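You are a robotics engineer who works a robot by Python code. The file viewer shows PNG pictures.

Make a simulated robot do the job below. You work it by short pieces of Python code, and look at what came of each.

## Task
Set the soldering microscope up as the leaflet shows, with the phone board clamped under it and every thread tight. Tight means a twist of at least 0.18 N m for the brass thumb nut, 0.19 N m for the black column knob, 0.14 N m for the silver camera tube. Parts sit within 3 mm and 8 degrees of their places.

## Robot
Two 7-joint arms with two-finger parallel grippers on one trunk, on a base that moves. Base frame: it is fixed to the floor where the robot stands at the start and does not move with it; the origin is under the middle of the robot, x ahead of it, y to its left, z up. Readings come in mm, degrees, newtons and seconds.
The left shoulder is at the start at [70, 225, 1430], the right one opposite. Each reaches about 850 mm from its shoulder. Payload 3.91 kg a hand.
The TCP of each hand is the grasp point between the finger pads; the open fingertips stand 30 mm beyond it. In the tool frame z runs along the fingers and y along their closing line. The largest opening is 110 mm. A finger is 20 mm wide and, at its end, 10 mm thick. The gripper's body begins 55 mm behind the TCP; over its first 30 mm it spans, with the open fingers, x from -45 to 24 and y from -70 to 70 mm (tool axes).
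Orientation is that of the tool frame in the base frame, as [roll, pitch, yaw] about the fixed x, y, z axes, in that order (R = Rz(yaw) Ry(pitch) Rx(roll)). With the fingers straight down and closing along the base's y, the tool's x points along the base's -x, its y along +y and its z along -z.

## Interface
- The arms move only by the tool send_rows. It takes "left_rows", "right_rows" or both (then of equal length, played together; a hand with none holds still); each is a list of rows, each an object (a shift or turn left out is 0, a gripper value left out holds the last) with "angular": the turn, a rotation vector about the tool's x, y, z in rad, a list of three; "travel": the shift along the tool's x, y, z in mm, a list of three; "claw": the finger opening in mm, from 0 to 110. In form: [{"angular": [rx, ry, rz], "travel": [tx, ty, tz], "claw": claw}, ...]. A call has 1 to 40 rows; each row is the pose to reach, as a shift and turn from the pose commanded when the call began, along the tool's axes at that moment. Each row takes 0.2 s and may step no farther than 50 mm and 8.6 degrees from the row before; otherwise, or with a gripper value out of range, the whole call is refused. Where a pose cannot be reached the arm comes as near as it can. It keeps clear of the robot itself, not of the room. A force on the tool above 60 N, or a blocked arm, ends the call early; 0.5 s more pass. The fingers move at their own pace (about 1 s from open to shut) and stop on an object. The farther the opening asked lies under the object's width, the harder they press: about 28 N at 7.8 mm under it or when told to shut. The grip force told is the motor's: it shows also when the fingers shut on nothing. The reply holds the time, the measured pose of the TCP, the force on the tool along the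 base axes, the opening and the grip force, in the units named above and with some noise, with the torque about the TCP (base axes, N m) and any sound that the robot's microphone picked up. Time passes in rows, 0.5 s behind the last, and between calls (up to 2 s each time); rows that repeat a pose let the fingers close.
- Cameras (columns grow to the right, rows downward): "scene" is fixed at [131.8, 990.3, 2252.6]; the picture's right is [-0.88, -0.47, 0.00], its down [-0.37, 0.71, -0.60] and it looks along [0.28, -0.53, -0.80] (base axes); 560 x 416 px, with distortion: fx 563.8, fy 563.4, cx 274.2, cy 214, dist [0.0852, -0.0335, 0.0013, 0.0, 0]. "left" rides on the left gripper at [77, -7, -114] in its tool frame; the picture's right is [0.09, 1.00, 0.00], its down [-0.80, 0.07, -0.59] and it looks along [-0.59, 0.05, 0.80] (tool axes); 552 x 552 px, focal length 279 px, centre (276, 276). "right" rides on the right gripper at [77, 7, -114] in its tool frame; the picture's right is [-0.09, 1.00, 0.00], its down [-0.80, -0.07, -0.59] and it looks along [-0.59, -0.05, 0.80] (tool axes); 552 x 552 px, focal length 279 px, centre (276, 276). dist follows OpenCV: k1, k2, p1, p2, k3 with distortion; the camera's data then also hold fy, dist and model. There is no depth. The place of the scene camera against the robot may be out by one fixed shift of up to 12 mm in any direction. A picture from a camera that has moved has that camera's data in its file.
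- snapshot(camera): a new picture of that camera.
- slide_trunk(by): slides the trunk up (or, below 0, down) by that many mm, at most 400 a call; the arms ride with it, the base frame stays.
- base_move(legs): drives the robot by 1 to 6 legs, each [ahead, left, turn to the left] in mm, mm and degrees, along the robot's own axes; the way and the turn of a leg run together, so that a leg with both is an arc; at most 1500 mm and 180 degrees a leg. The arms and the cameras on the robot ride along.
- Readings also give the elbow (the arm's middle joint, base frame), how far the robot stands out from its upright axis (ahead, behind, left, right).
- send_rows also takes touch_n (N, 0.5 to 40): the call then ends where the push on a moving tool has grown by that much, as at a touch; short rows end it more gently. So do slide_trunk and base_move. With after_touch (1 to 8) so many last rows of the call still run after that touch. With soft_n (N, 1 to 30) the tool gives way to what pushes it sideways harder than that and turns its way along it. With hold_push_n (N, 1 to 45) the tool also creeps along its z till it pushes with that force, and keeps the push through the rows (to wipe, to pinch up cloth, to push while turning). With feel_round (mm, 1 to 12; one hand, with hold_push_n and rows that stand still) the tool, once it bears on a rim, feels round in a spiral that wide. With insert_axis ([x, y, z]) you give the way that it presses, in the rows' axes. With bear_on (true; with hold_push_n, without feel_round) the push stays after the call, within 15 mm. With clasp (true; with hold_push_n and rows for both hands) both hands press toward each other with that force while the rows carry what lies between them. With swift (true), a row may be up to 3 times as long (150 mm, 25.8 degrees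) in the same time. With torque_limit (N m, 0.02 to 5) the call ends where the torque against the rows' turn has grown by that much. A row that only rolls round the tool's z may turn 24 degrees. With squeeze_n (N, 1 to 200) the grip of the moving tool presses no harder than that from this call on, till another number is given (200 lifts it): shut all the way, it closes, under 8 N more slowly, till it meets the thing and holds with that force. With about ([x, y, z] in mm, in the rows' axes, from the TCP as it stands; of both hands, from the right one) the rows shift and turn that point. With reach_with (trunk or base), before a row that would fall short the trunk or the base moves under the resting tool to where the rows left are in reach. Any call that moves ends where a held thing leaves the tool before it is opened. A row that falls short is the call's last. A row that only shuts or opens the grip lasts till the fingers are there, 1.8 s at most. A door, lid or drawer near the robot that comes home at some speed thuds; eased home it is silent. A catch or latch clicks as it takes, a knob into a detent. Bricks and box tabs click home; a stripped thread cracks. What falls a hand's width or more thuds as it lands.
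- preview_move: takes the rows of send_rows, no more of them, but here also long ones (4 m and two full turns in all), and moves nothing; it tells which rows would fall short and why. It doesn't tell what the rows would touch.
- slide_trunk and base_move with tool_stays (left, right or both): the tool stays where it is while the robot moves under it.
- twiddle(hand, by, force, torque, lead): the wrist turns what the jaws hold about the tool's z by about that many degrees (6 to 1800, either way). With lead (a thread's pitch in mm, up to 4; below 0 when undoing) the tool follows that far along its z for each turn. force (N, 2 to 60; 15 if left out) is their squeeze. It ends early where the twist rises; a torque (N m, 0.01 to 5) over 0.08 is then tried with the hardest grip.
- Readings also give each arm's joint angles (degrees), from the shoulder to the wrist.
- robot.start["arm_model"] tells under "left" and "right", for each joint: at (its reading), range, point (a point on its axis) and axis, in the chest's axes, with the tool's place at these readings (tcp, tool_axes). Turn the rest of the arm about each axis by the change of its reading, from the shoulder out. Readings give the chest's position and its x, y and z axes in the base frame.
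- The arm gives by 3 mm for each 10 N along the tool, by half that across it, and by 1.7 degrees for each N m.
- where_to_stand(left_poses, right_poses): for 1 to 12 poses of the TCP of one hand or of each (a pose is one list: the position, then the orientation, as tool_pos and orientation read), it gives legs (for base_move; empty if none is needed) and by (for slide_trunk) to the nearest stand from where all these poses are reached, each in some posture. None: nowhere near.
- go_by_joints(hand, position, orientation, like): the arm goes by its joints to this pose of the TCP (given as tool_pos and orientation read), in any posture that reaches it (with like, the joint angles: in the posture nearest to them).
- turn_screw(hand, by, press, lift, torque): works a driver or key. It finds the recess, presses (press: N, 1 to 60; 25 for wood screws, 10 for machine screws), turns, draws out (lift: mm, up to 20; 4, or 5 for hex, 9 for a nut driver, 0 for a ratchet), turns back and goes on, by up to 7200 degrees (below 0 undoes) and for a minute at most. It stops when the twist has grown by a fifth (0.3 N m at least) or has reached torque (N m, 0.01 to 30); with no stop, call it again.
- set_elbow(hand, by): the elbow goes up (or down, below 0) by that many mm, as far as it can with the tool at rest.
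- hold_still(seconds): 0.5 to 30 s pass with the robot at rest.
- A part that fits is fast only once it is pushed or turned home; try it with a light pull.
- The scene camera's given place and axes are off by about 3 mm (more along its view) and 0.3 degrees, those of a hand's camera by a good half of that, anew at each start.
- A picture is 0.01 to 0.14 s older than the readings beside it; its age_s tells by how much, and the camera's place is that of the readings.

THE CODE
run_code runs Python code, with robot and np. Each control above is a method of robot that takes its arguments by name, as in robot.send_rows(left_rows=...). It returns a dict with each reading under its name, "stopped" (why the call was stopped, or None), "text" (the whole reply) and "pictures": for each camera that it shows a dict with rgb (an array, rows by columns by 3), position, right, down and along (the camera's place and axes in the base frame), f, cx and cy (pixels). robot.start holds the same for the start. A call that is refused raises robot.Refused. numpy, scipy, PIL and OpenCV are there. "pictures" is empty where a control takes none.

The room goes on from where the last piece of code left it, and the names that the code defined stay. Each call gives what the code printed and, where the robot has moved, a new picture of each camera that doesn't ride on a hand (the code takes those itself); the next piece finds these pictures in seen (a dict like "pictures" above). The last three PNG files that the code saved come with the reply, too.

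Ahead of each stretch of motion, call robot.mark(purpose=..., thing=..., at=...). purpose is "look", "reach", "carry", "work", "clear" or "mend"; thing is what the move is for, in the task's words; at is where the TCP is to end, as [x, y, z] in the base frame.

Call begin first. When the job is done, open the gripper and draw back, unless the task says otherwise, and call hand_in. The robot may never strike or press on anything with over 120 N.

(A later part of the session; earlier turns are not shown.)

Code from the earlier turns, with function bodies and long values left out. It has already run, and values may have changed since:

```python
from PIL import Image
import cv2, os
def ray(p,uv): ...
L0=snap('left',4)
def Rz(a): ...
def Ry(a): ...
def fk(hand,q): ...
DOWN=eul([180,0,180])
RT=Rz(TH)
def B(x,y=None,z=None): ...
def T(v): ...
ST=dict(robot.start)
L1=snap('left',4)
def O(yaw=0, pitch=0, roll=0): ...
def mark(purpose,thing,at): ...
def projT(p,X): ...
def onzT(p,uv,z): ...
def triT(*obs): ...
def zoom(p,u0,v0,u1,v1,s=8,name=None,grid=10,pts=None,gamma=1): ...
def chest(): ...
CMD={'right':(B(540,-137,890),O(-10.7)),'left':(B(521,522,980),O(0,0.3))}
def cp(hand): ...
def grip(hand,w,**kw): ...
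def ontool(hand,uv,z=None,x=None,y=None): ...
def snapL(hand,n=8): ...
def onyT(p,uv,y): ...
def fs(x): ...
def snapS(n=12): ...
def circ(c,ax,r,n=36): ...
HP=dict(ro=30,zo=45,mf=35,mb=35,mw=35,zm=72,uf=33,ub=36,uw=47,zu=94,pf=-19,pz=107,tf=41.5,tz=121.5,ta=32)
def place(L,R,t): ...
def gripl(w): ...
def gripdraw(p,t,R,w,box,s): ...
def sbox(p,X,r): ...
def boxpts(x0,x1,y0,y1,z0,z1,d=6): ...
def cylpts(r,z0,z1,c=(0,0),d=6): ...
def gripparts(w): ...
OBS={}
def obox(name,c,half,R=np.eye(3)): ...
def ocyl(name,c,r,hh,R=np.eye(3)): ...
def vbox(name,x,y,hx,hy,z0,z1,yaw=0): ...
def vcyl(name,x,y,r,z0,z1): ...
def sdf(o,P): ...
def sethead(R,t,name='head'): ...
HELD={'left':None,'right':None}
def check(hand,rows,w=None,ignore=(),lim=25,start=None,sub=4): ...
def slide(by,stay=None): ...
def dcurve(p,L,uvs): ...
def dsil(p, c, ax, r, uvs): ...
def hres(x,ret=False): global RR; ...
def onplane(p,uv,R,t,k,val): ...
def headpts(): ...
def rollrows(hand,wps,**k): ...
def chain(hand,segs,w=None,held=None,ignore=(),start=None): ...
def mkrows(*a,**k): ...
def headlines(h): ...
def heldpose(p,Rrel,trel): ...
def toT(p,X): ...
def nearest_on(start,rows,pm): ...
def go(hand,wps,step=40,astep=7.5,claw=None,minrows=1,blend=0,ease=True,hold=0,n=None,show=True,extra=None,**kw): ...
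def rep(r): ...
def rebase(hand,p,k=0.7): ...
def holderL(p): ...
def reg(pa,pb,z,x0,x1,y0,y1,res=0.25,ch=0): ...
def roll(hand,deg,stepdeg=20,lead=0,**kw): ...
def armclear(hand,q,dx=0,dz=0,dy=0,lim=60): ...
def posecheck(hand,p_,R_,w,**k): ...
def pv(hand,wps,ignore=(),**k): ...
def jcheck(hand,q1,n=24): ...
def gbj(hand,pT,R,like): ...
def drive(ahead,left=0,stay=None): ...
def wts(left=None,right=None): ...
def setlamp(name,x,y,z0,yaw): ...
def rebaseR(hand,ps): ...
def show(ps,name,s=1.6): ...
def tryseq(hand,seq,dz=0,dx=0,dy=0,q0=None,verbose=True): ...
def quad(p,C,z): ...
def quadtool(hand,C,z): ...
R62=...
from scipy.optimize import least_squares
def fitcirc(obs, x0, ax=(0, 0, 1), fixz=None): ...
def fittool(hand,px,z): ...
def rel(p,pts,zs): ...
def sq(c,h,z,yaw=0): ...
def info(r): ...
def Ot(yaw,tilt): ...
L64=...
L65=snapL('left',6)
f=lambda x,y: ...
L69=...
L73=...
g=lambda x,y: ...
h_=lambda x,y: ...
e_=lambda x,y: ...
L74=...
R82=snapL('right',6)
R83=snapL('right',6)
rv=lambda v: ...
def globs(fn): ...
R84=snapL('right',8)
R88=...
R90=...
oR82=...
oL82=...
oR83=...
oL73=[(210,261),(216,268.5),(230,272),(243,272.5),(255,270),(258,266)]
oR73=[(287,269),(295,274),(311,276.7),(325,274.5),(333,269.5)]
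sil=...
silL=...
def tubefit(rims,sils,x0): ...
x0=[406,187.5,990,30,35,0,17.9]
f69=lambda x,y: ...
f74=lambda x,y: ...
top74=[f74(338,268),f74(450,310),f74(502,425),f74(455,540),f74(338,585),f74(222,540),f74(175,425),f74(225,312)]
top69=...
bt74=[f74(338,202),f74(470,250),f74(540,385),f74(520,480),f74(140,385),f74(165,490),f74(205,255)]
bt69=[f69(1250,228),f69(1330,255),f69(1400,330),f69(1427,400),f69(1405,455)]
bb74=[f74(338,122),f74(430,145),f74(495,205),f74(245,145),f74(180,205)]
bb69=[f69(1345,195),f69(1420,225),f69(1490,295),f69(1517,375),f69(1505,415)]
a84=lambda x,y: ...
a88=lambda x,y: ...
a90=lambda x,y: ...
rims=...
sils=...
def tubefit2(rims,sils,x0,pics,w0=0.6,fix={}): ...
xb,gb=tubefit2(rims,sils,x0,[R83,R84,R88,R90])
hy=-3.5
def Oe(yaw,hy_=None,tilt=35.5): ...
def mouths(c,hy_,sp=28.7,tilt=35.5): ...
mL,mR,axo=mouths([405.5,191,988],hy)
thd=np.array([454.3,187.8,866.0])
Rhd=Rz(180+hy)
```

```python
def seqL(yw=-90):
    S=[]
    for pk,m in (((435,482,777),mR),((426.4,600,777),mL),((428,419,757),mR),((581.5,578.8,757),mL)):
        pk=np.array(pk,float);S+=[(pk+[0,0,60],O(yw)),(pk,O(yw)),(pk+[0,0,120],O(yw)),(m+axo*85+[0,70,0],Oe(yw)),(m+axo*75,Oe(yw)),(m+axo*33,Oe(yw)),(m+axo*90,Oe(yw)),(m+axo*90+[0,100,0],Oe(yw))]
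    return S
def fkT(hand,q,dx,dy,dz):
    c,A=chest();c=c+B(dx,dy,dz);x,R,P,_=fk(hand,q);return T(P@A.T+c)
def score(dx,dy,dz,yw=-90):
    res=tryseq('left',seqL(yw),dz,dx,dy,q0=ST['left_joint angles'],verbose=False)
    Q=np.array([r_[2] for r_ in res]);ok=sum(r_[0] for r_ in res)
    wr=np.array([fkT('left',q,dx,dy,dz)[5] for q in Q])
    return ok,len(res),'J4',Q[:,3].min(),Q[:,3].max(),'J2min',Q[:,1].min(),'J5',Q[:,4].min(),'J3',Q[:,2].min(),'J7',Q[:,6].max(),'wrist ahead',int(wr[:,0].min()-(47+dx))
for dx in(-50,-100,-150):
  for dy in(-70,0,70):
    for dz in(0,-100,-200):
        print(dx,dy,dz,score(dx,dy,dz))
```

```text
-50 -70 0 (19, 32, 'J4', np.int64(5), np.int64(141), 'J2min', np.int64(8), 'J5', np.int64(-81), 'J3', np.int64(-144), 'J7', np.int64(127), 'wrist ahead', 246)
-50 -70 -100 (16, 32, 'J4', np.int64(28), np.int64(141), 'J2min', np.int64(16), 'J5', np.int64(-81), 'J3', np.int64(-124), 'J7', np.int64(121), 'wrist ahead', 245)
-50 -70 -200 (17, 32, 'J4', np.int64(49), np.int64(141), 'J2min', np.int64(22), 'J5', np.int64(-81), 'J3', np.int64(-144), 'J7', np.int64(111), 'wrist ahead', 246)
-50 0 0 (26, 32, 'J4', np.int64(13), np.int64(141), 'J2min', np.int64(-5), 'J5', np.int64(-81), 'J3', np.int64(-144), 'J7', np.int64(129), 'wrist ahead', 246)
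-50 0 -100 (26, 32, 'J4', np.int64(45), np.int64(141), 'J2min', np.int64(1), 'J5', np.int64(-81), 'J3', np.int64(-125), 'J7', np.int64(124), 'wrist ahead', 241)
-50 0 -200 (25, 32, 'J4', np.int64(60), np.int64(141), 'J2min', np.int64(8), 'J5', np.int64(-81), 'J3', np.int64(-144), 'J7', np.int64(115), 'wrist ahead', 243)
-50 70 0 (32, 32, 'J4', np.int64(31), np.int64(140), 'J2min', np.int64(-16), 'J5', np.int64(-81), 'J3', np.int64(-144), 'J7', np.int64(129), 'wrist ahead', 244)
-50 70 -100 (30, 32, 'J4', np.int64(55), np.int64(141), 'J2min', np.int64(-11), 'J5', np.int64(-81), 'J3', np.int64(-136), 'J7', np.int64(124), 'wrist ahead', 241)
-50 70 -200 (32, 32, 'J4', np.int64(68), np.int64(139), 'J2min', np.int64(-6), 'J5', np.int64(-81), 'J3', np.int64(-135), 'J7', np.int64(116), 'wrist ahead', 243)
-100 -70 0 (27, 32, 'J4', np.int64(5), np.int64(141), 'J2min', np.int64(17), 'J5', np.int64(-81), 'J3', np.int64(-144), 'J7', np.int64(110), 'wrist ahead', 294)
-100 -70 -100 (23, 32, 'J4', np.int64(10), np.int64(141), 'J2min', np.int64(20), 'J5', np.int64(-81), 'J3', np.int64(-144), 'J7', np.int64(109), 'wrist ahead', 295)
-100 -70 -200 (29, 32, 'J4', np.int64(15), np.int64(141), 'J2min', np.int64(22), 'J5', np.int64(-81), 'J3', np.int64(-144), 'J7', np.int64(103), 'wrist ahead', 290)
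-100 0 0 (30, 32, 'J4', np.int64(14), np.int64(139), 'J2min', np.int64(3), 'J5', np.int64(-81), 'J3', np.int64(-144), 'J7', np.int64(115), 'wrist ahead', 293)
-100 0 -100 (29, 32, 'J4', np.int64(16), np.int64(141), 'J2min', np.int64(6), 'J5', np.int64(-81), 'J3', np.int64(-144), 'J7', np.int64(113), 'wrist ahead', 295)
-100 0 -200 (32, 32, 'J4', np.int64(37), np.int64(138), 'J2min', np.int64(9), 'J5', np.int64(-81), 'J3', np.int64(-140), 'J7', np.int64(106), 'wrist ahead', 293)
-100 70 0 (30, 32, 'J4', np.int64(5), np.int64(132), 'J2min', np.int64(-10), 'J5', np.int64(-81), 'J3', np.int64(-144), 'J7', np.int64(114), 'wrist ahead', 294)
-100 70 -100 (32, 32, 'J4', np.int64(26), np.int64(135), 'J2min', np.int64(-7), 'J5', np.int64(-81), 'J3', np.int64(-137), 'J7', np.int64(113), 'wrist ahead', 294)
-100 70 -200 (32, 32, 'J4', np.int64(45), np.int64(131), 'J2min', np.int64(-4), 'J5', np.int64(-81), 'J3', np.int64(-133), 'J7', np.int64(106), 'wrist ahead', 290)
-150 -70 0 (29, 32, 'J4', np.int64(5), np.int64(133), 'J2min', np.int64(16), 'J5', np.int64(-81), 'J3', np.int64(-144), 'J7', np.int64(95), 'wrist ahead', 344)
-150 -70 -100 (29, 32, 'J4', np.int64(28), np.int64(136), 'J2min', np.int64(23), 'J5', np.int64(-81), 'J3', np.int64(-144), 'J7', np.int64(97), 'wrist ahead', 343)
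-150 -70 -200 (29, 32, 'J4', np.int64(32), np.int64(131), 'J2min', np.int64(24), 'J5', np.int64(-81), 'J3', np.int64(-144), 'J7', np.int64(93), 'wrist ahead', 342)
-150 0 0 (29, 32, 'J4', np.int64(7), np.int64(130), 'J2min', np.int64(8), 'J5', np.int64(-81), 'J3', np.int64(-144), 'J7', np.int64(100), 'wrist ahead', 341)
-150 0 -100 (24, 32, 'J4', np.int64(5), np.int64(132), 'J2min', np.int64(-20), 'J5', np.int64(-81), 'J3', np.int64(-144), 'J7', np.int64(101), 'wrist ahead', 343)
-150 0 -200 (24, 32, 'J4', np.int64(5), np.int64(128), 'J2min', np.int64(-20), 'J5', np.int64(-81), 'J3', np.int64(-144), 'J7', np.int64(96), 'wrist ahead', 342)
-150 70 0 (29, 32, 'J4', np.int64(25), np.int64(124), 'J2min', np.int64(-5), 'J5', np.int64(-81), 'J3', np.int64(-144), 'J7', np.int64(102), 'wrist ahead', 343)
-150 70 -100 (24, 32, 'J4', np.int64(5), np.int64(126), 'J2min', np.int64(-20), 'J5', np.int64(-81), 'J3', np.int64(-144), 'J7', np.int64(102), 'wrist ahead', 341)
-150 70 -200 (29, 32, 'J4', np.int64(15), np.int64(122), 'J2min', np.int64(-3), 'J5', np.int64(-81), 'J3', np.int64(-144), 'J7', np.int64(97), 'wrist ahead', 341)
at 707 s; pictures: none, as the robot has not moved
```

```python
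S9=snapS()
for z in (725,1200,1400,1600,1800): print(z,onzT(S9,(0,165),z),onzT(S9,(273,415),z),onzT(S9,(0,225),z),onzT(S9,(205,415),z))
Image.fromarray(np.hstack([zoom(L64,0,100,276,452,2.5,None,20),zoom(L65,0,100,276,452,2.5,None,20)])).save('a.png')
Image.fromarray(np.hstack([zoom(R62,0,150,276,502,2.5,None,20),zoom(L73,0,150,276,502,2.5,None,20)])).save('b.png')
show([L0,L1],'c.png')
for dx,dy,dz in((-100,70,-200),(-100,70,-130),(-100,0,-200),(-90,35,-170)):
    res=tryseq('left',seqL(),dz,dx,dy,q0=ST['left_joint angles'],verbose=False)
    E=np.array([fkT('left',r_[2],dx,dy,dz)[3] for r_ in res]);print((dx,dy,dz),score(dx,dy,dz)[:5],E[np.argmax(E[:,1])].round())
print(T(np.array(ST['left_elbow'])))
```

```text
725 [1510.38  650.91  725.  ] [205.24 645.48 725.  ] [1279.06  792.75  725.  ] [337.38 765.64 725.  ]
1200 [ 999.28  755.44 1200.  ] [ 102.94  751.71 1200.  ] [ 840.42  852.85 1200.  ] [ 193.69  834.23 1200.  ]
1400 [ 784.08  799.45 1400.  ] [  59.87  796.44 1400.  ] [ 655.73  878.16 1400.  ] [ 133.19  863.12 1400.  ]
1600 [ 568.89  843.46 1600.  ] [  16.8   841.17 1600.  ] [ 471.04  903.47 1600.  ] [  72.69  892.   1600.  ]
1800 [ 353.69  887.48 1800.  ] [ -26.28  885.9  1800.  ] [ 286.35  928.77 1800.  ] [  12.19  920.88 1800.  ]
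(-100, 70, -200) (32, 32, 'J4', np.int64(45), np.int64(131)) [ 183.  733. 1175.]
(-100, 70, -130) (32, 32, 'J4', np.int64(34), np.int64(135)) [ 184.  733. 1243.]
(-100, 0, -200) (32, 32, 'J4', np.int64(37), np.int64(138)) [ 158.  680. 1167.]
(-90, 35, -170) (32, 32, 'J4', np.int64(43), np.int64(139)) [ 165.  715. 1204.]
[ 292.74  663.48 1283.6 ]
at 707 s; pictures: a.png, b.png, c.png
```

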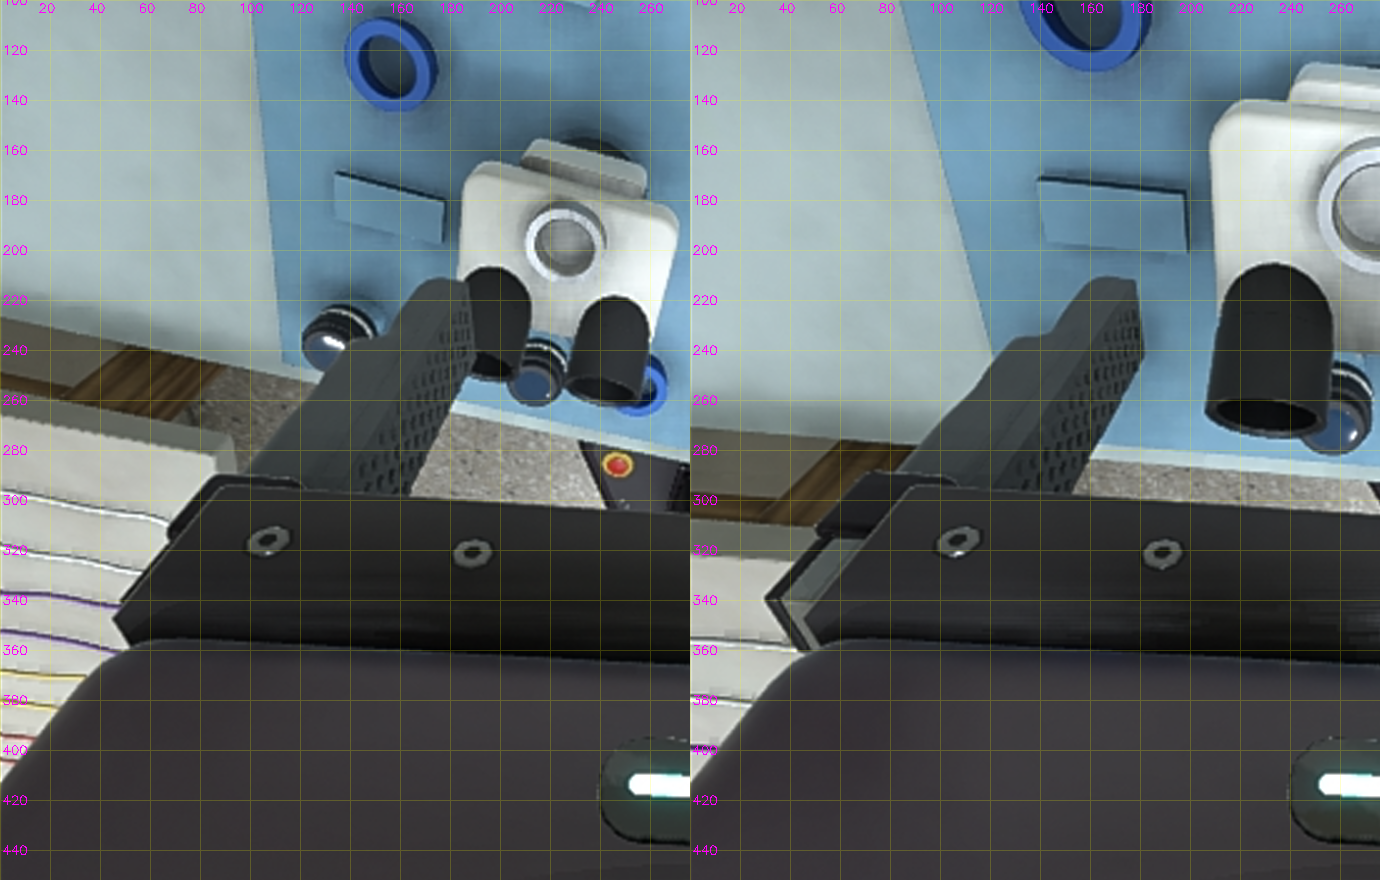

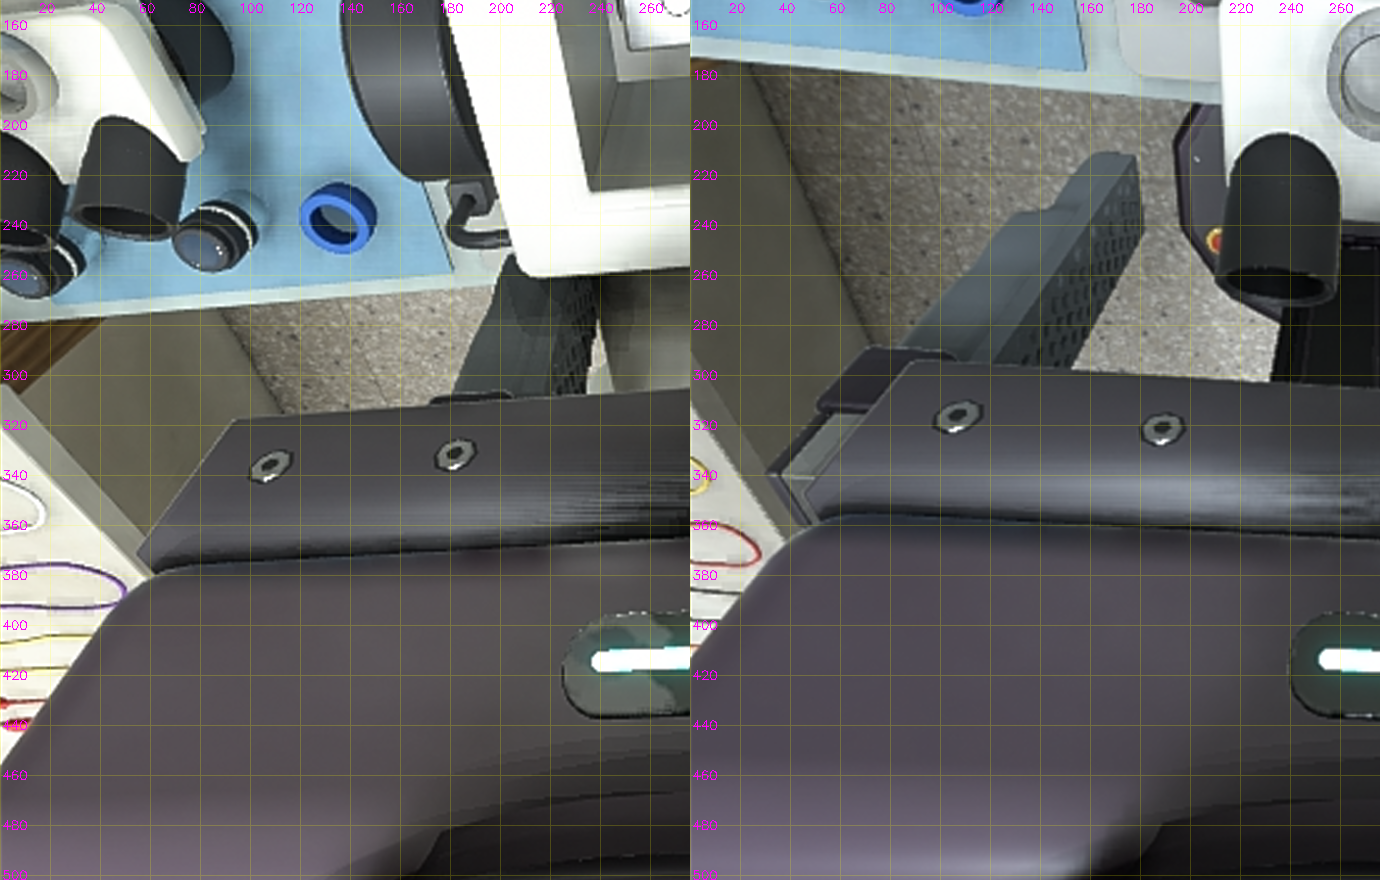

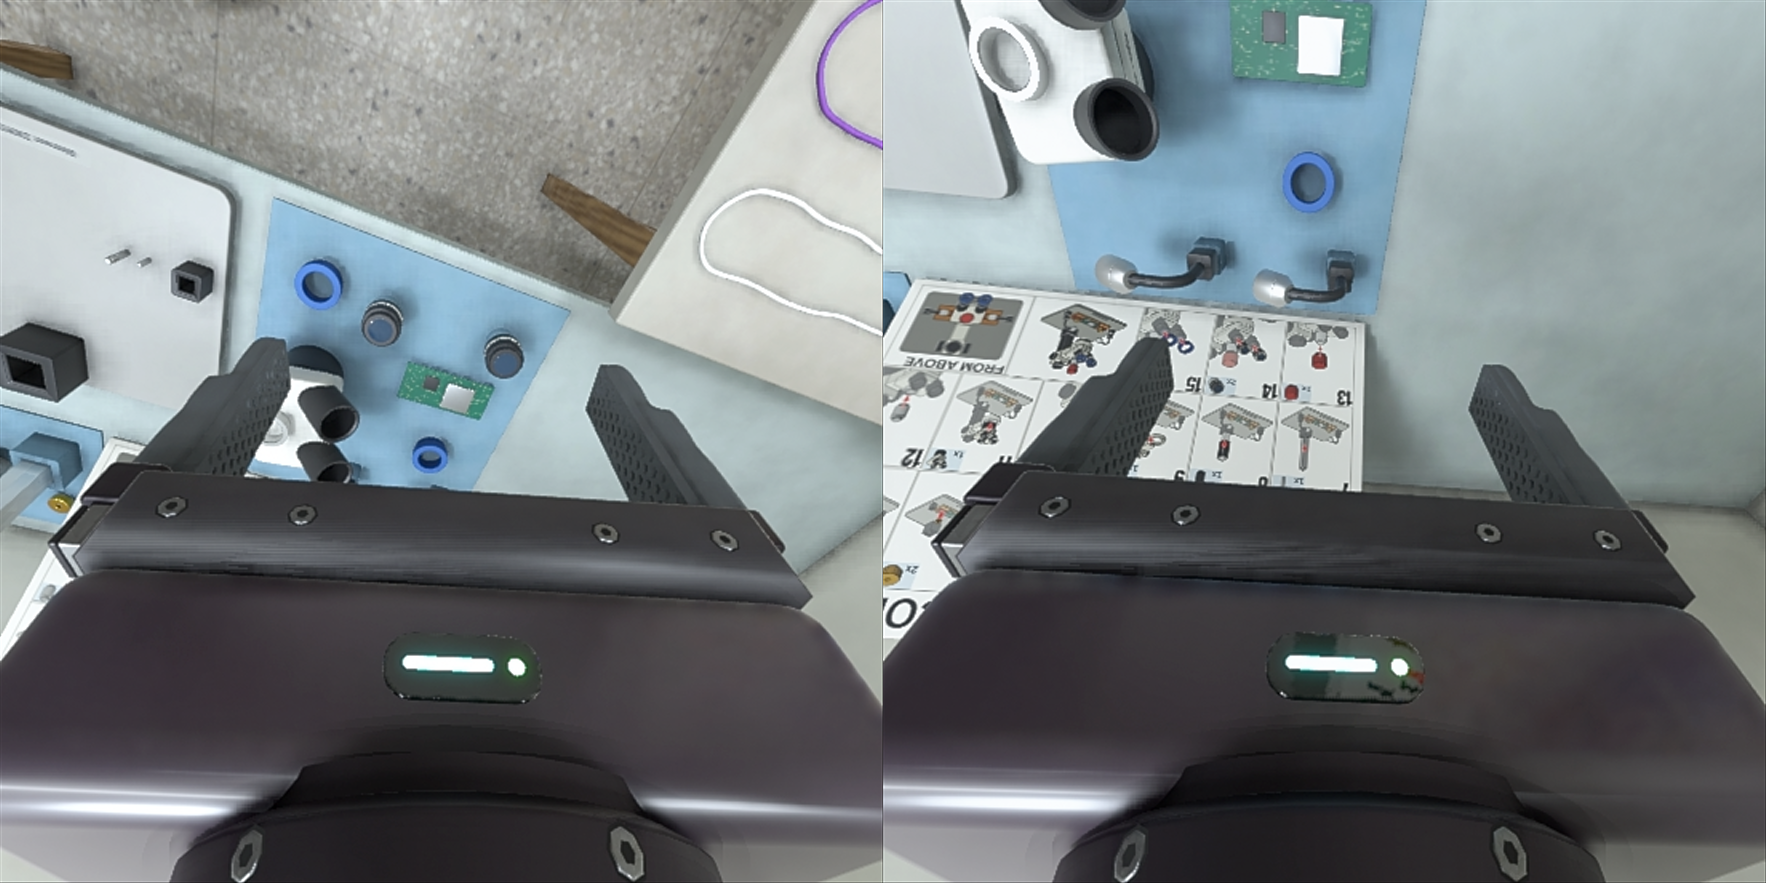

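```python
Image.fromarray(np.hstack([zoom(L0,360,150,460,240,8,None,10),zoom(L64,40,240,140,330,8,None,10)])).save('a.png')
print(T(L0['position']),T(L64['position']))
print(triT((L0,(386.5,200)),(L64,(87,283))),triT((L0,(382.5,195.5)),(L64,(92,274.5))))
for y in (700,800,900): print(y,onyT(R62,(0,303),y),onyT(R62,(60,380),y),onyT(L73,(0,322),y),onyT(L0,(386.5,200),y),onyT(L0,(505,0),y),onyT(L0,(552,266),y))
print(onzT(R62,(87,273),0),onzT(R62,(114,315),0),onzT(L73,(25,176),0),onzT(L73,(73,290),0))
```

```text
[ 271.59  481.1  1144.05] [ 674.52  448.36 1127.04]
(array([349.66, 659.61, 794.08]), [2.3, 2.3]) (array([350.64, 661.72, 774.22]), [1.9, 1.9])
700 [331.43 700.   748.6 ] [122.92 700.   765.6 ] [ 82.2  700.   774.81] [366.46 700.   721.11] [124.58 700.   708.92] [308.95 700.   983.03]
800 [276.96 800.   678.03] [ 28.11 800.   698.31] [ -6.49 800.   697.62] [409.8 800.  527.9] [ 57.42 800.   510.14] [326.02 800.   909.48]
900 [222.48 900.   607.46] [-66.7  900.   631.03] [-95.18 900.   620.43] [453.15 900.   334.68] [ -9.74 900.   311.35] [343.09 900.   835.92]
[-101.16 1194.58    0.  ] [-391.75 1189.55    0.  ] [  87.73 1185.21    0.  ] [-517.99 1194.08    0.  ]
at 707 s; pictures: a.png
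```

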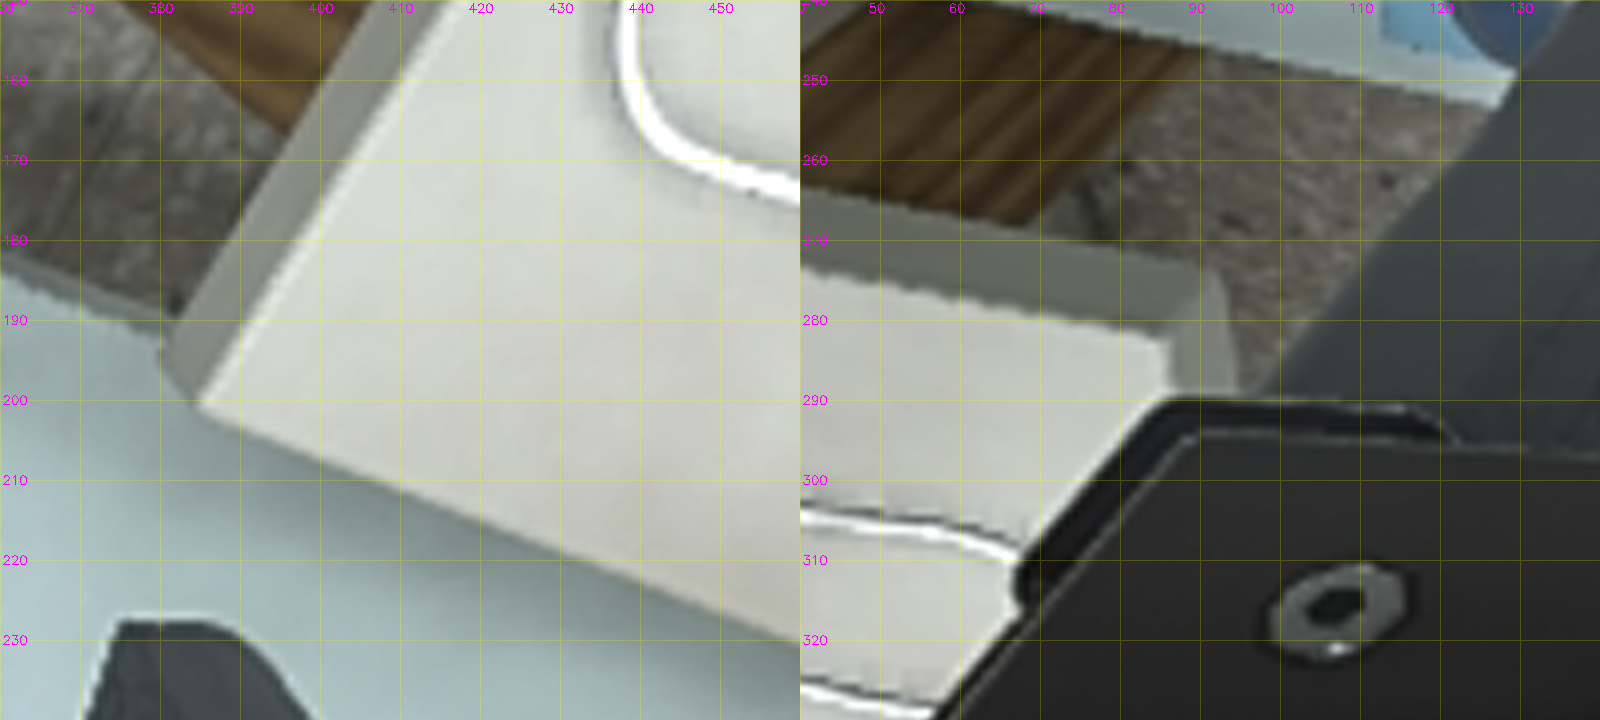

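```python
vbox('sidetable',0,925,350,265,770,805,0)
mark('reach','eyepiece',[435.1,481.8,777])
r=drive(-100,70,stay='left');print(r['stopped'])
if r['stopped'] is None:
    print(posecheck('right',cp('right')-[0,0,200],CMD['right'][1],60))
    if posecheck('right',cp('right')-[0,0,200],CMD['right'][1],60)>15:
        slide(-200,stay='left')
        L75=snapL('left',6);show([L75],'a.png');zoom(L75,235,155,315,245,8,'b.png',10,None,0.6)
```

```text
t 710.3 stopped: None | 
base [-48.91 262.76   0.  ] -15.3
left T [435.15 482.93 840.  ] rpy [ -0.1  -0.1 -89.9] F [-0.28  1.06  0.1 ] M [-0.014, -0.024, 0.0] w 55.9 0.0 q [82, 37, -118, 84, -56, -4, 48]
right T [ 381.1   -68.41 1001.5 ] rpy [-0.3  0.1 90. ] F [ 0.41  0.01 -0.7 ] M [0.029, 0.008, 0.01] w 59.9 0.1 q [114, 64, -129, 110, -70, 4, 42]
None
clear: right []
25
clear: right []
t 713.8 stopped: None | 
left T [435.55 482.21 840.8 ] rpy [ -0.1   0.  -89.9] F [0.86 0.64 0.  ] M [-0.017, 0.026, 0.02] w 55.9 0.0 q [103, 46, -110, 102, -78, 7, 55]
right T [380.88 -69.5  802.2 ] rpy [-0.3  0.1 89.9] F [ 0.61 -0.35 -0.1 ] M [0.003, -0.01, 0.03] w 59.9 0.0 q [113, 64, -129, 109, -70, 3, 42]
dz -200 [435.15 482.93 840.  ] [381.1  -68.41 801.5 ]
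  fused left [435.69 481.74 841.04] [ -0.12  -0.   -89.91] cmd [435.15 482.93 840.  ] [  0.   0. -90.]
at 714 s; pictures: scene, a.png, b.png
```

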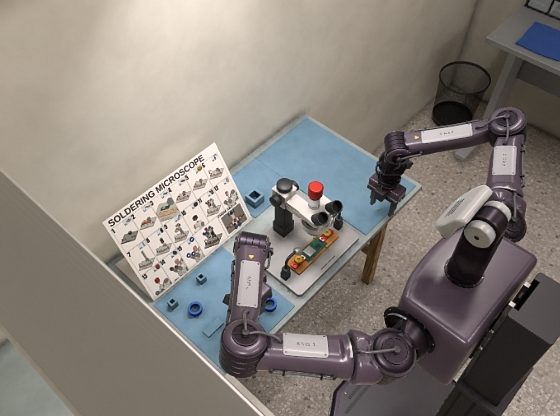

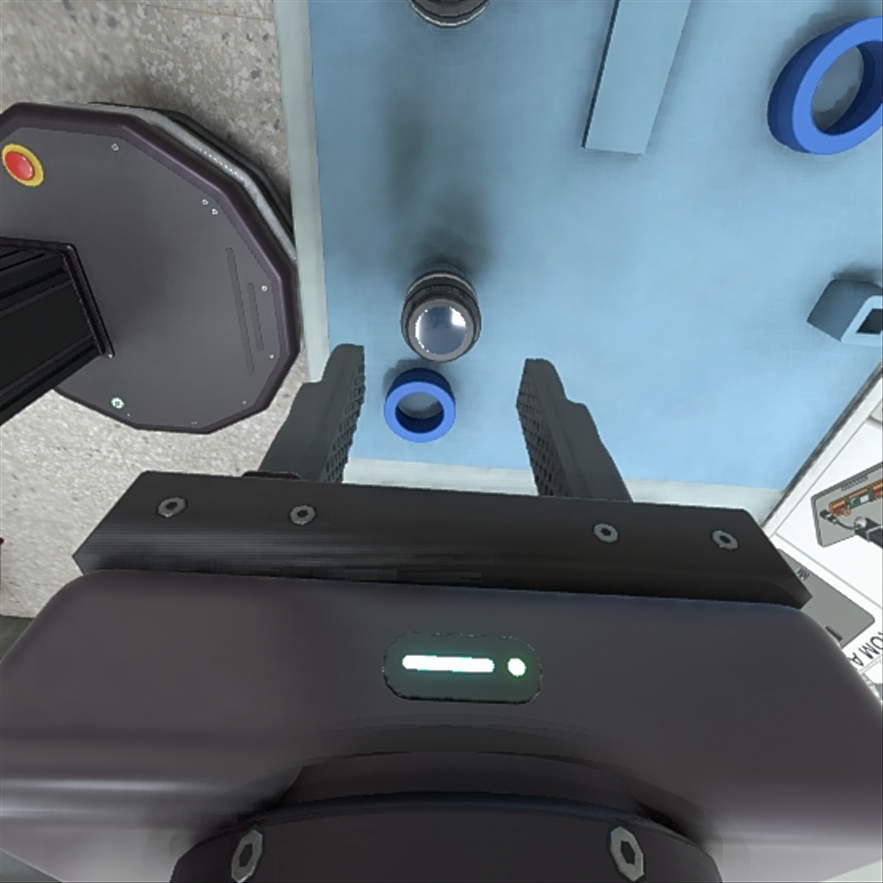

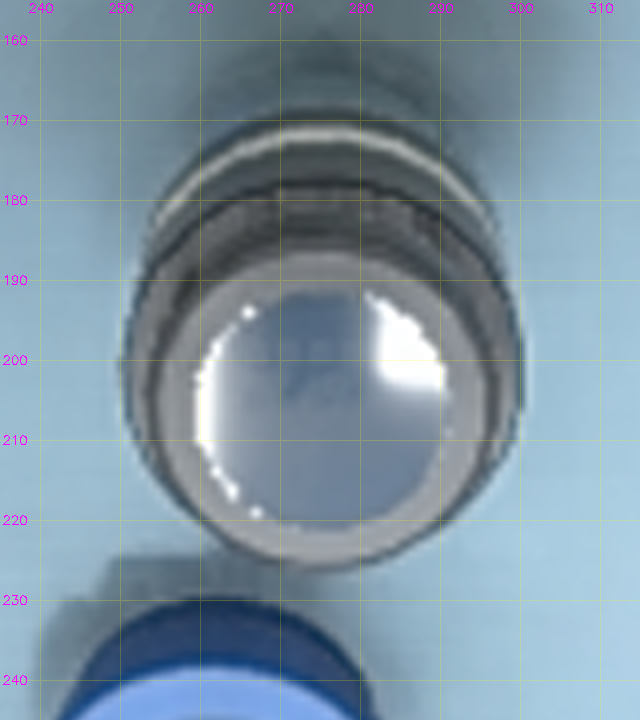

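```python
top75=[f74(*q) for q in[(320,250),(435,292),(487,410),(440,525),(322,569),(205,523),(158,408),(207,295)]]
k=fitcirc([(L75,top75)],[435,482,772,14.5],fixz=771.7)
for m in (mR,mL):
    w=[(np.array([430,470,880]),None),(m+axo*85+[0,110,0],Oe(-90)),(m+axo*80,None),(m+axo*30,None),(m+axo*95,None)]
    pv('left',w,blend=30,ignore=('eyep1',))
```

```text
[434.73 482.33 772.    14.42] rms 0.11049615571953199
15 rows: every row is in reach
clear: left [(19.1, 'fingers', 'head', 'row 13/15'), (22.1, 'fingers', 'redcam', 'row 13/15')]
14 rows: every row is in reach
clear: left [(19.1, 'fingers', 'head', 'row 12/14'), (22.1, 'fingers', 'redcam', 'row 12/14')]
at 714 s; pictures: scene
```

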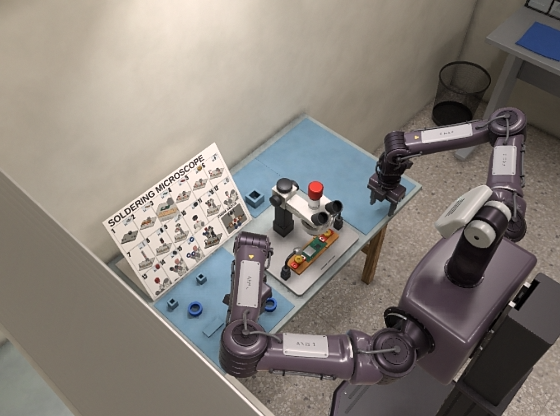

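```python
r=go('left',[(np.array([434.2,483.3,810]),None,50),(np.array([434.2,483.3,777]),None)],step=20)
L76=snapL('left',4)
if np.linalg.norm(T(L76['ft'])[:2]-[434.7,482.3])<2.2:
    grip('left',0);L77=snapL('left',6);zoom(L77,220,165,340,305,7,'b.png',10,None,0.6)
else: zoom(L76,220,165,340,305,7,'b.png',10,None,0.6)
```

```text
t 715.2 stopped: None | 
left T [432.56 482.96 777.7 ] rpy [ -0.2   0.  -89.9] F [ 0.26  0.59 -0.9 ] M [0.005, -0.019, 0.01] w 49.7 0.1 q [99, 44, -116, 99, -70, 3, 55]
  fused left [433.03 481.95 777.77] [ -0.24  -0.05 -89.89] cmd [434.2 483.3 777. ] [  0.   0. -90.]
t 716.4 stopped: None | 
left T [432.38 483.23 777.7 ] rpy [ -0.4   0.1 -89.9] F [0.75 0.3  0.7 ] M [0.027, -0.024, 0.03] w 34.6 27.6 q [99, 44, -116, 99, -70, 3, 55]
  fused left [432.81 482.22 777.75] [ -0.41   0.04 -89.88] cmd [434.2 483.3 777. ] [  0.   0. -90.]
at 716 s; pictures: scene, b.png
```

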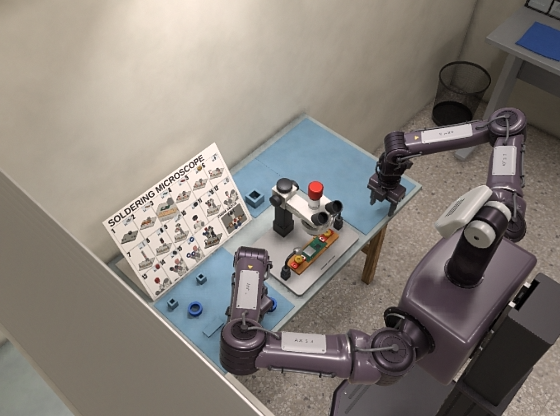

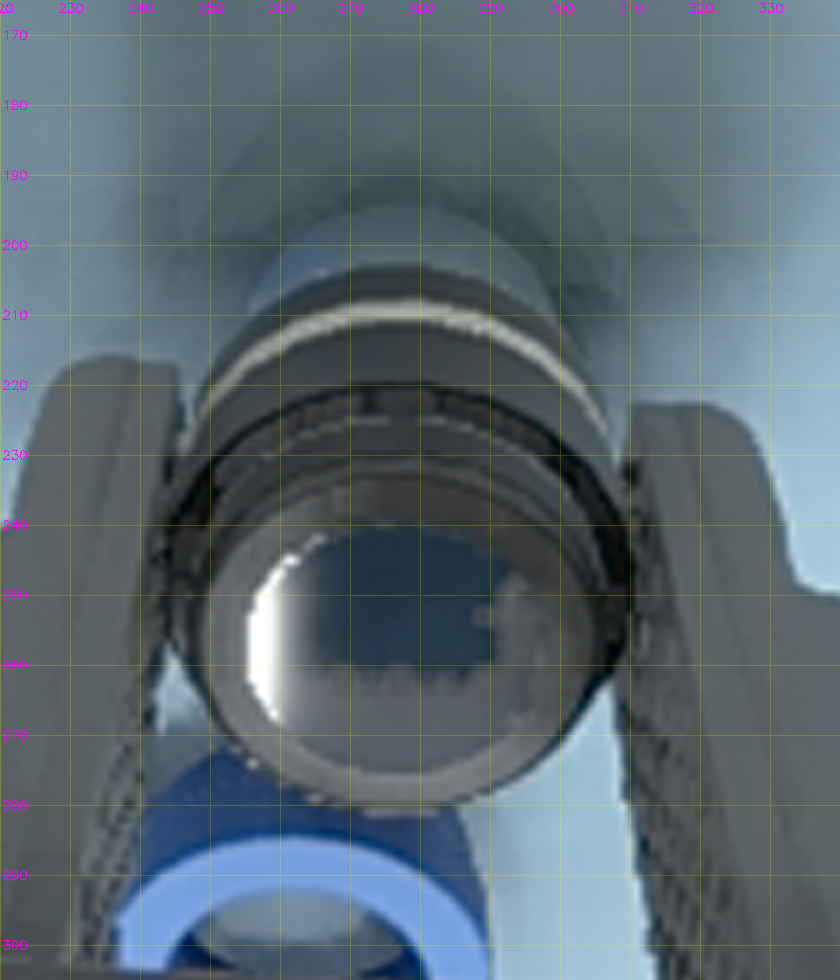

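```python
OBS.pop('eyep1');HELD['left']=np.vstack([cylpts(18,5,34,d=6),cylpts(15,34,53,d=6)])
m=mR
w=[(np.array([432,478,870]),None),(m+axo*85+[0,120,0],Oe(-90)),(m+axo*82+[0,0,0],None),(m+axo*67,None)]
d=pv('left',w,blend=25)
if d>4:
    mark('carry','eyepiece',m+axo*34)
    go('left',w,blend=25)
    L78=snapL('left',8);show([L78],'a.png');zoom(L78,220,130,340,290,6.5,'b.png',10,None,0.55)
```

```text
14 rows: every row is in reach
clear: left [(4.8, 'held', 'table', 'row 1/14'), (13.9, 'held', 'head', 'row 14/14')]
t 719.7 stopped: None | 
left T [ 364.38  162.46 1042.8 ] rpy [ 35.1  -0.1 -93.5] F [-0.15  0.17 -1.2 ] M [-0.012, 0.007, 0.0] w 34.6 28.3 q [145, -4, -103, 108, -68, 14, 110]
  fused left [ 364.49  162.17 1042.69] [ 35.1   -0.14 -93.5 ] cmd [ 364.91  164.73 1042.55] [ 35.5   0.  -93.5]
at 720 s; pictures: scene, a.png, b.png
```

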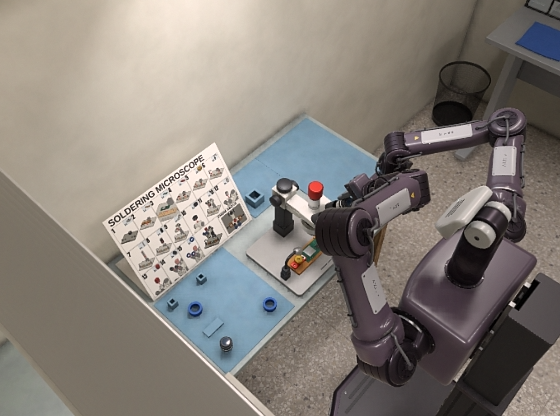

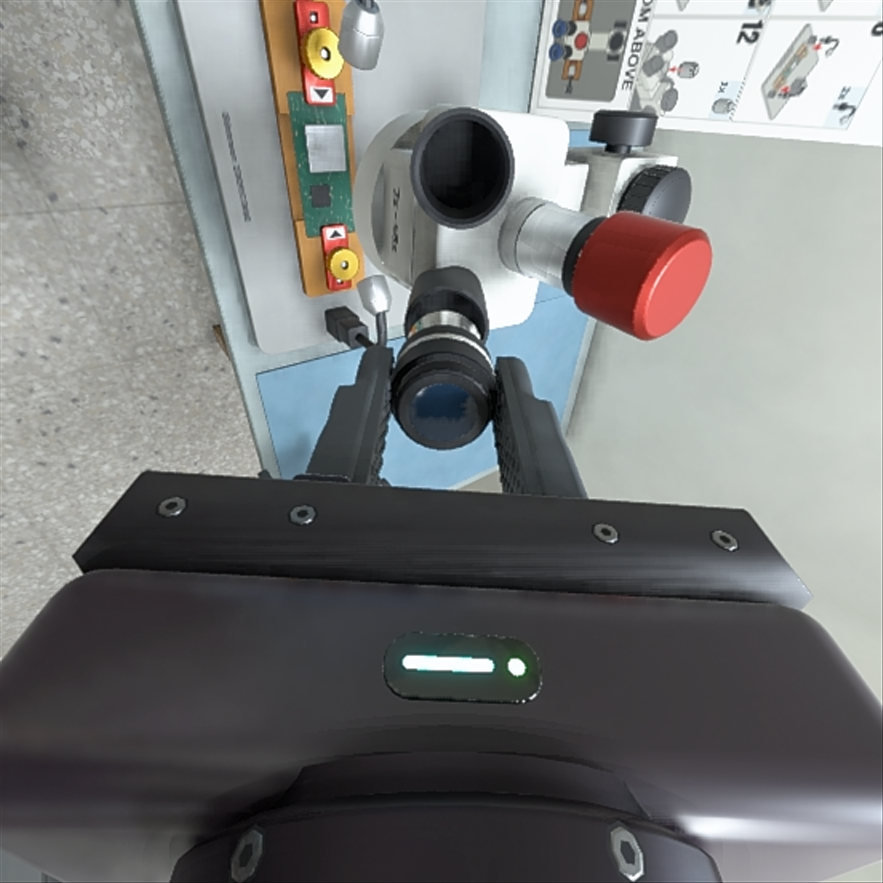

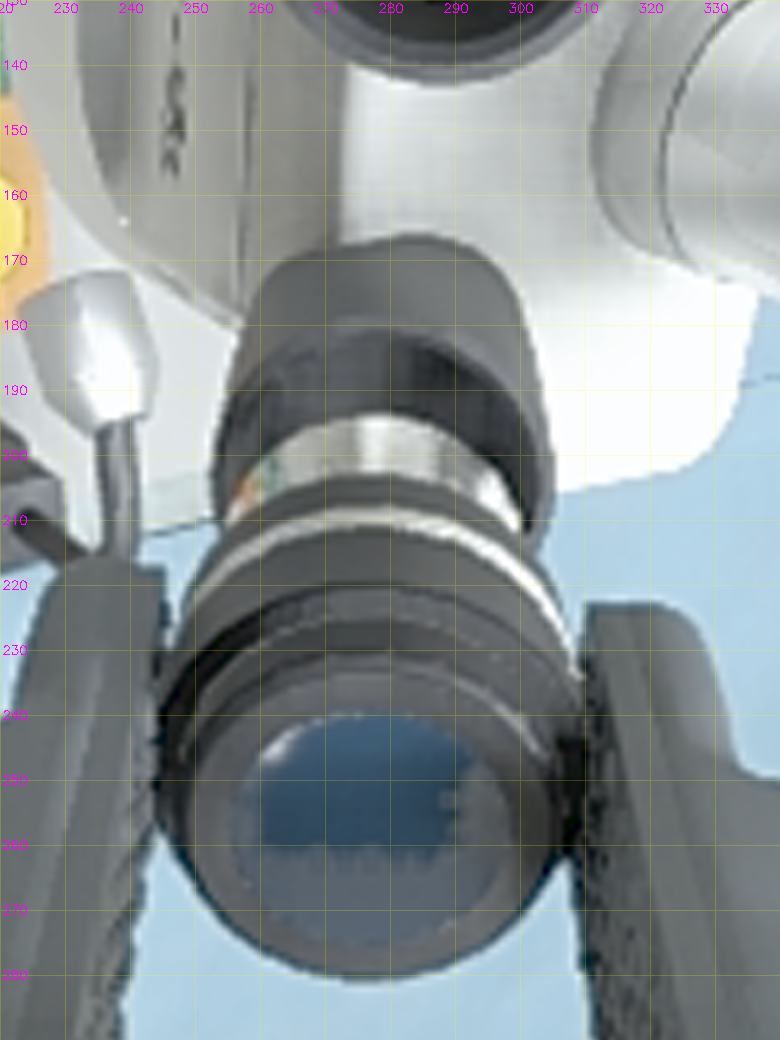

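```python
zoom(L78,245,55,335,150,10,'a.png',10,None,0.45);zoom(L78,243,158,315,228,12,'b.png',10,None,0.45)
```

```text
at 720 s; pictures: a.png, b.png
```

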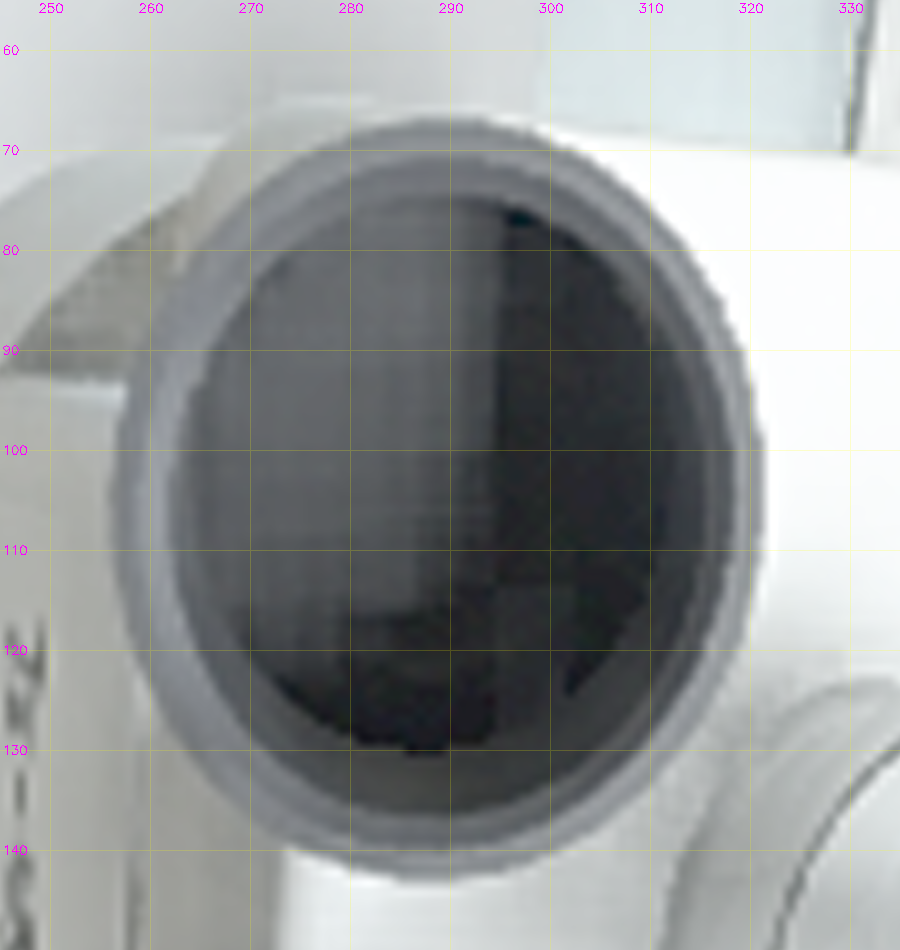

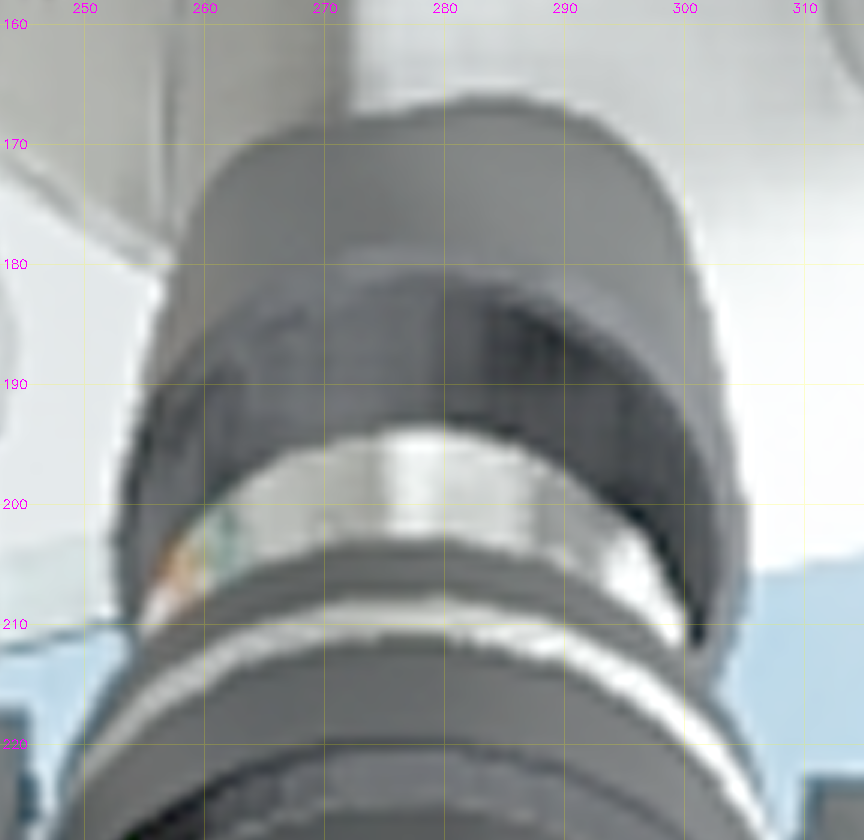

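```python
oL78=[(289,66.6),(303,70.5),(315,81),(321.5,102),(318,122),(305,138),(288,143.3),(271,138),(259.5,122),(255.8,105),(260,85),(273,71.5)]
iL78=[(289,74.5),(302,78.5),(311,88),(315.3,104),(311,122),(300,133.5),(287,136.7),(274,132),(264.5,119),(261.8,105),(265,91),(275,78)]
oR78=[(279,178.3),(292,182.5),(301,191),(305.3,202),(304.5,210),(252.3,203),(254.5,192),(265,182)]
s78=[(L78,-1,[(258.3,178),(257.3,181),(255.8,187),(300.7,178),(301.5,181),(303,187)])]
xe,ge=tubefit2(rims+[(L78,1,oL78),(L78,-1,oR78)],sils+s78,x0,[R83,R84,R88,R90,L78],w0=1.0)
for z in (64,67,70):
    A=fittool('left',oL78,z);I=fittool('left',iL78,z+1.5);Bq=fittool('left',oR78,z);print('   spacing',np.linalg.norm(A[:2]-Bq[:2]),ontool('left',(279,178.3),z=z))
bt=[(278,193.5),(287,195.3),(295,200.5),(299.5,207),(269,195),(261,199.5),(256,207)]
for z in (51,52.8): fittool('left',bt,z);print(ontool('left',bt[0],z=z))
bb=[(277,202.7),(289,205),(298,210.5),(304,219),(265,205),(256,210.5),(249,221)]
for z in (32,34): fittool('left',bb,z);print(ontool('left',bb[0],z=z))
bu=[(276,219.7),(290,222),(302,230),(309,242),(262,222.5),(251,230.5),(244.5,243)]
for z in (11,13): fittool('left',bu,z);print(ontool('left',bu[0],z=z))
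```

```text
[405.8  191.39 988.68  28.8   36.08  -3.56  18.2 ] rms 0.42967458358915583 [ 0.1  0.6 -0.4 -0.1  0.1 -0.1 -0.2 -0.5  0.2  0.3 -0.1  0.1 -0.1 -0.1  0.2]
z 64 [60.76  1.32 18.06] rms 0.18454804919314263
z 65.5 [60.8   1.3  14.81] rms 0.13851729885250433
z 64 [ 4.13  0.97 17.83] rms 0.21750457189759037
   spacing 56.6276153364151 [22.09 -0.35 64.  ]
z 67 [60.49  1.46 18.37] rms 0.18765413547898768
z 68.5 [60.54  1.44 15.05] rms 0.140829196525529
z 67 [ 2.91  1.1  18.13] rms 0.2211653419291766
   spacing 57.58070220329493 [21.17 -0.24 67.  ]
z 70 [60.23  1.6  18.67] rms 0.19076022176483864
z 71.5 [60.27  1.58 15.3 ] rms 0.14314109419855112
z 70 [ 1.69  1.24 18.43] rms 0.22482611196079608
   spacing 58.533788753129066 [20.25 -0.12 70.  ]
z 51 [ 2.03  0.52 15.02] rms 0.07485665133535256
[16.98 -0.59 51.  ]
z 52.8 [ 1.22  0.61 15.19] rms 0.07567205891529925
[16.33 -0.52 52.8 ]
z 32 [ 1.69  0.06 17.08] rms 0.03514553946085717
[18.68 -1.42 32.  ]
z 34 [ 0.67  0.16 17.32] rms 0.03562617886902677
[17.89 -1.34 34.  ]
z 11 [ 1.41 -0.06 17.11] rms 0.051402648930064895
[18.39 -1.95 11.  ]
z 13 [ 0.21  0.06 17.39] rms 0.05222348290634476
[17.46 -1.87 13.  ]
at 720 s; pictures: none, as the robot has not moved
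```

```python
def tmove(hand,d,**kw):
    p0,R0=CMD[hand];return go(hand,[(T(p0+R0@np.array(d,float)),None)],**kw)
r=tmove('left',[2.3,0.8,9.5],step=4)
L79=snapL('left',8);Image.fromarray(np.hstack([zoom(L79,245,55,335,160,8,None,10,None,0.45),zoom(L79,243,158,315,228,12,None,10,None,0.45)])).save('a.png')
```

```text
t 721.4 stopped: None | 
left T [ 371.4   166.81 1036.3 ] rpy [ 35.1  -0.1 -93.5] F [-0.32 -1.12 -1.1 ] M [-0.024, 0.014, 0.04] w 34.6 27.8 q [144, -4, -104, 108, -68, 13, 110]
  fused left [ 371.73  166.01 1036.46] [ 35.05  -0.14 -93.52] cmd [ 371.21  166.65 1035.28] [ 35.5   0.  -93.5]
at 721 s; pictures: scene, a.png
```

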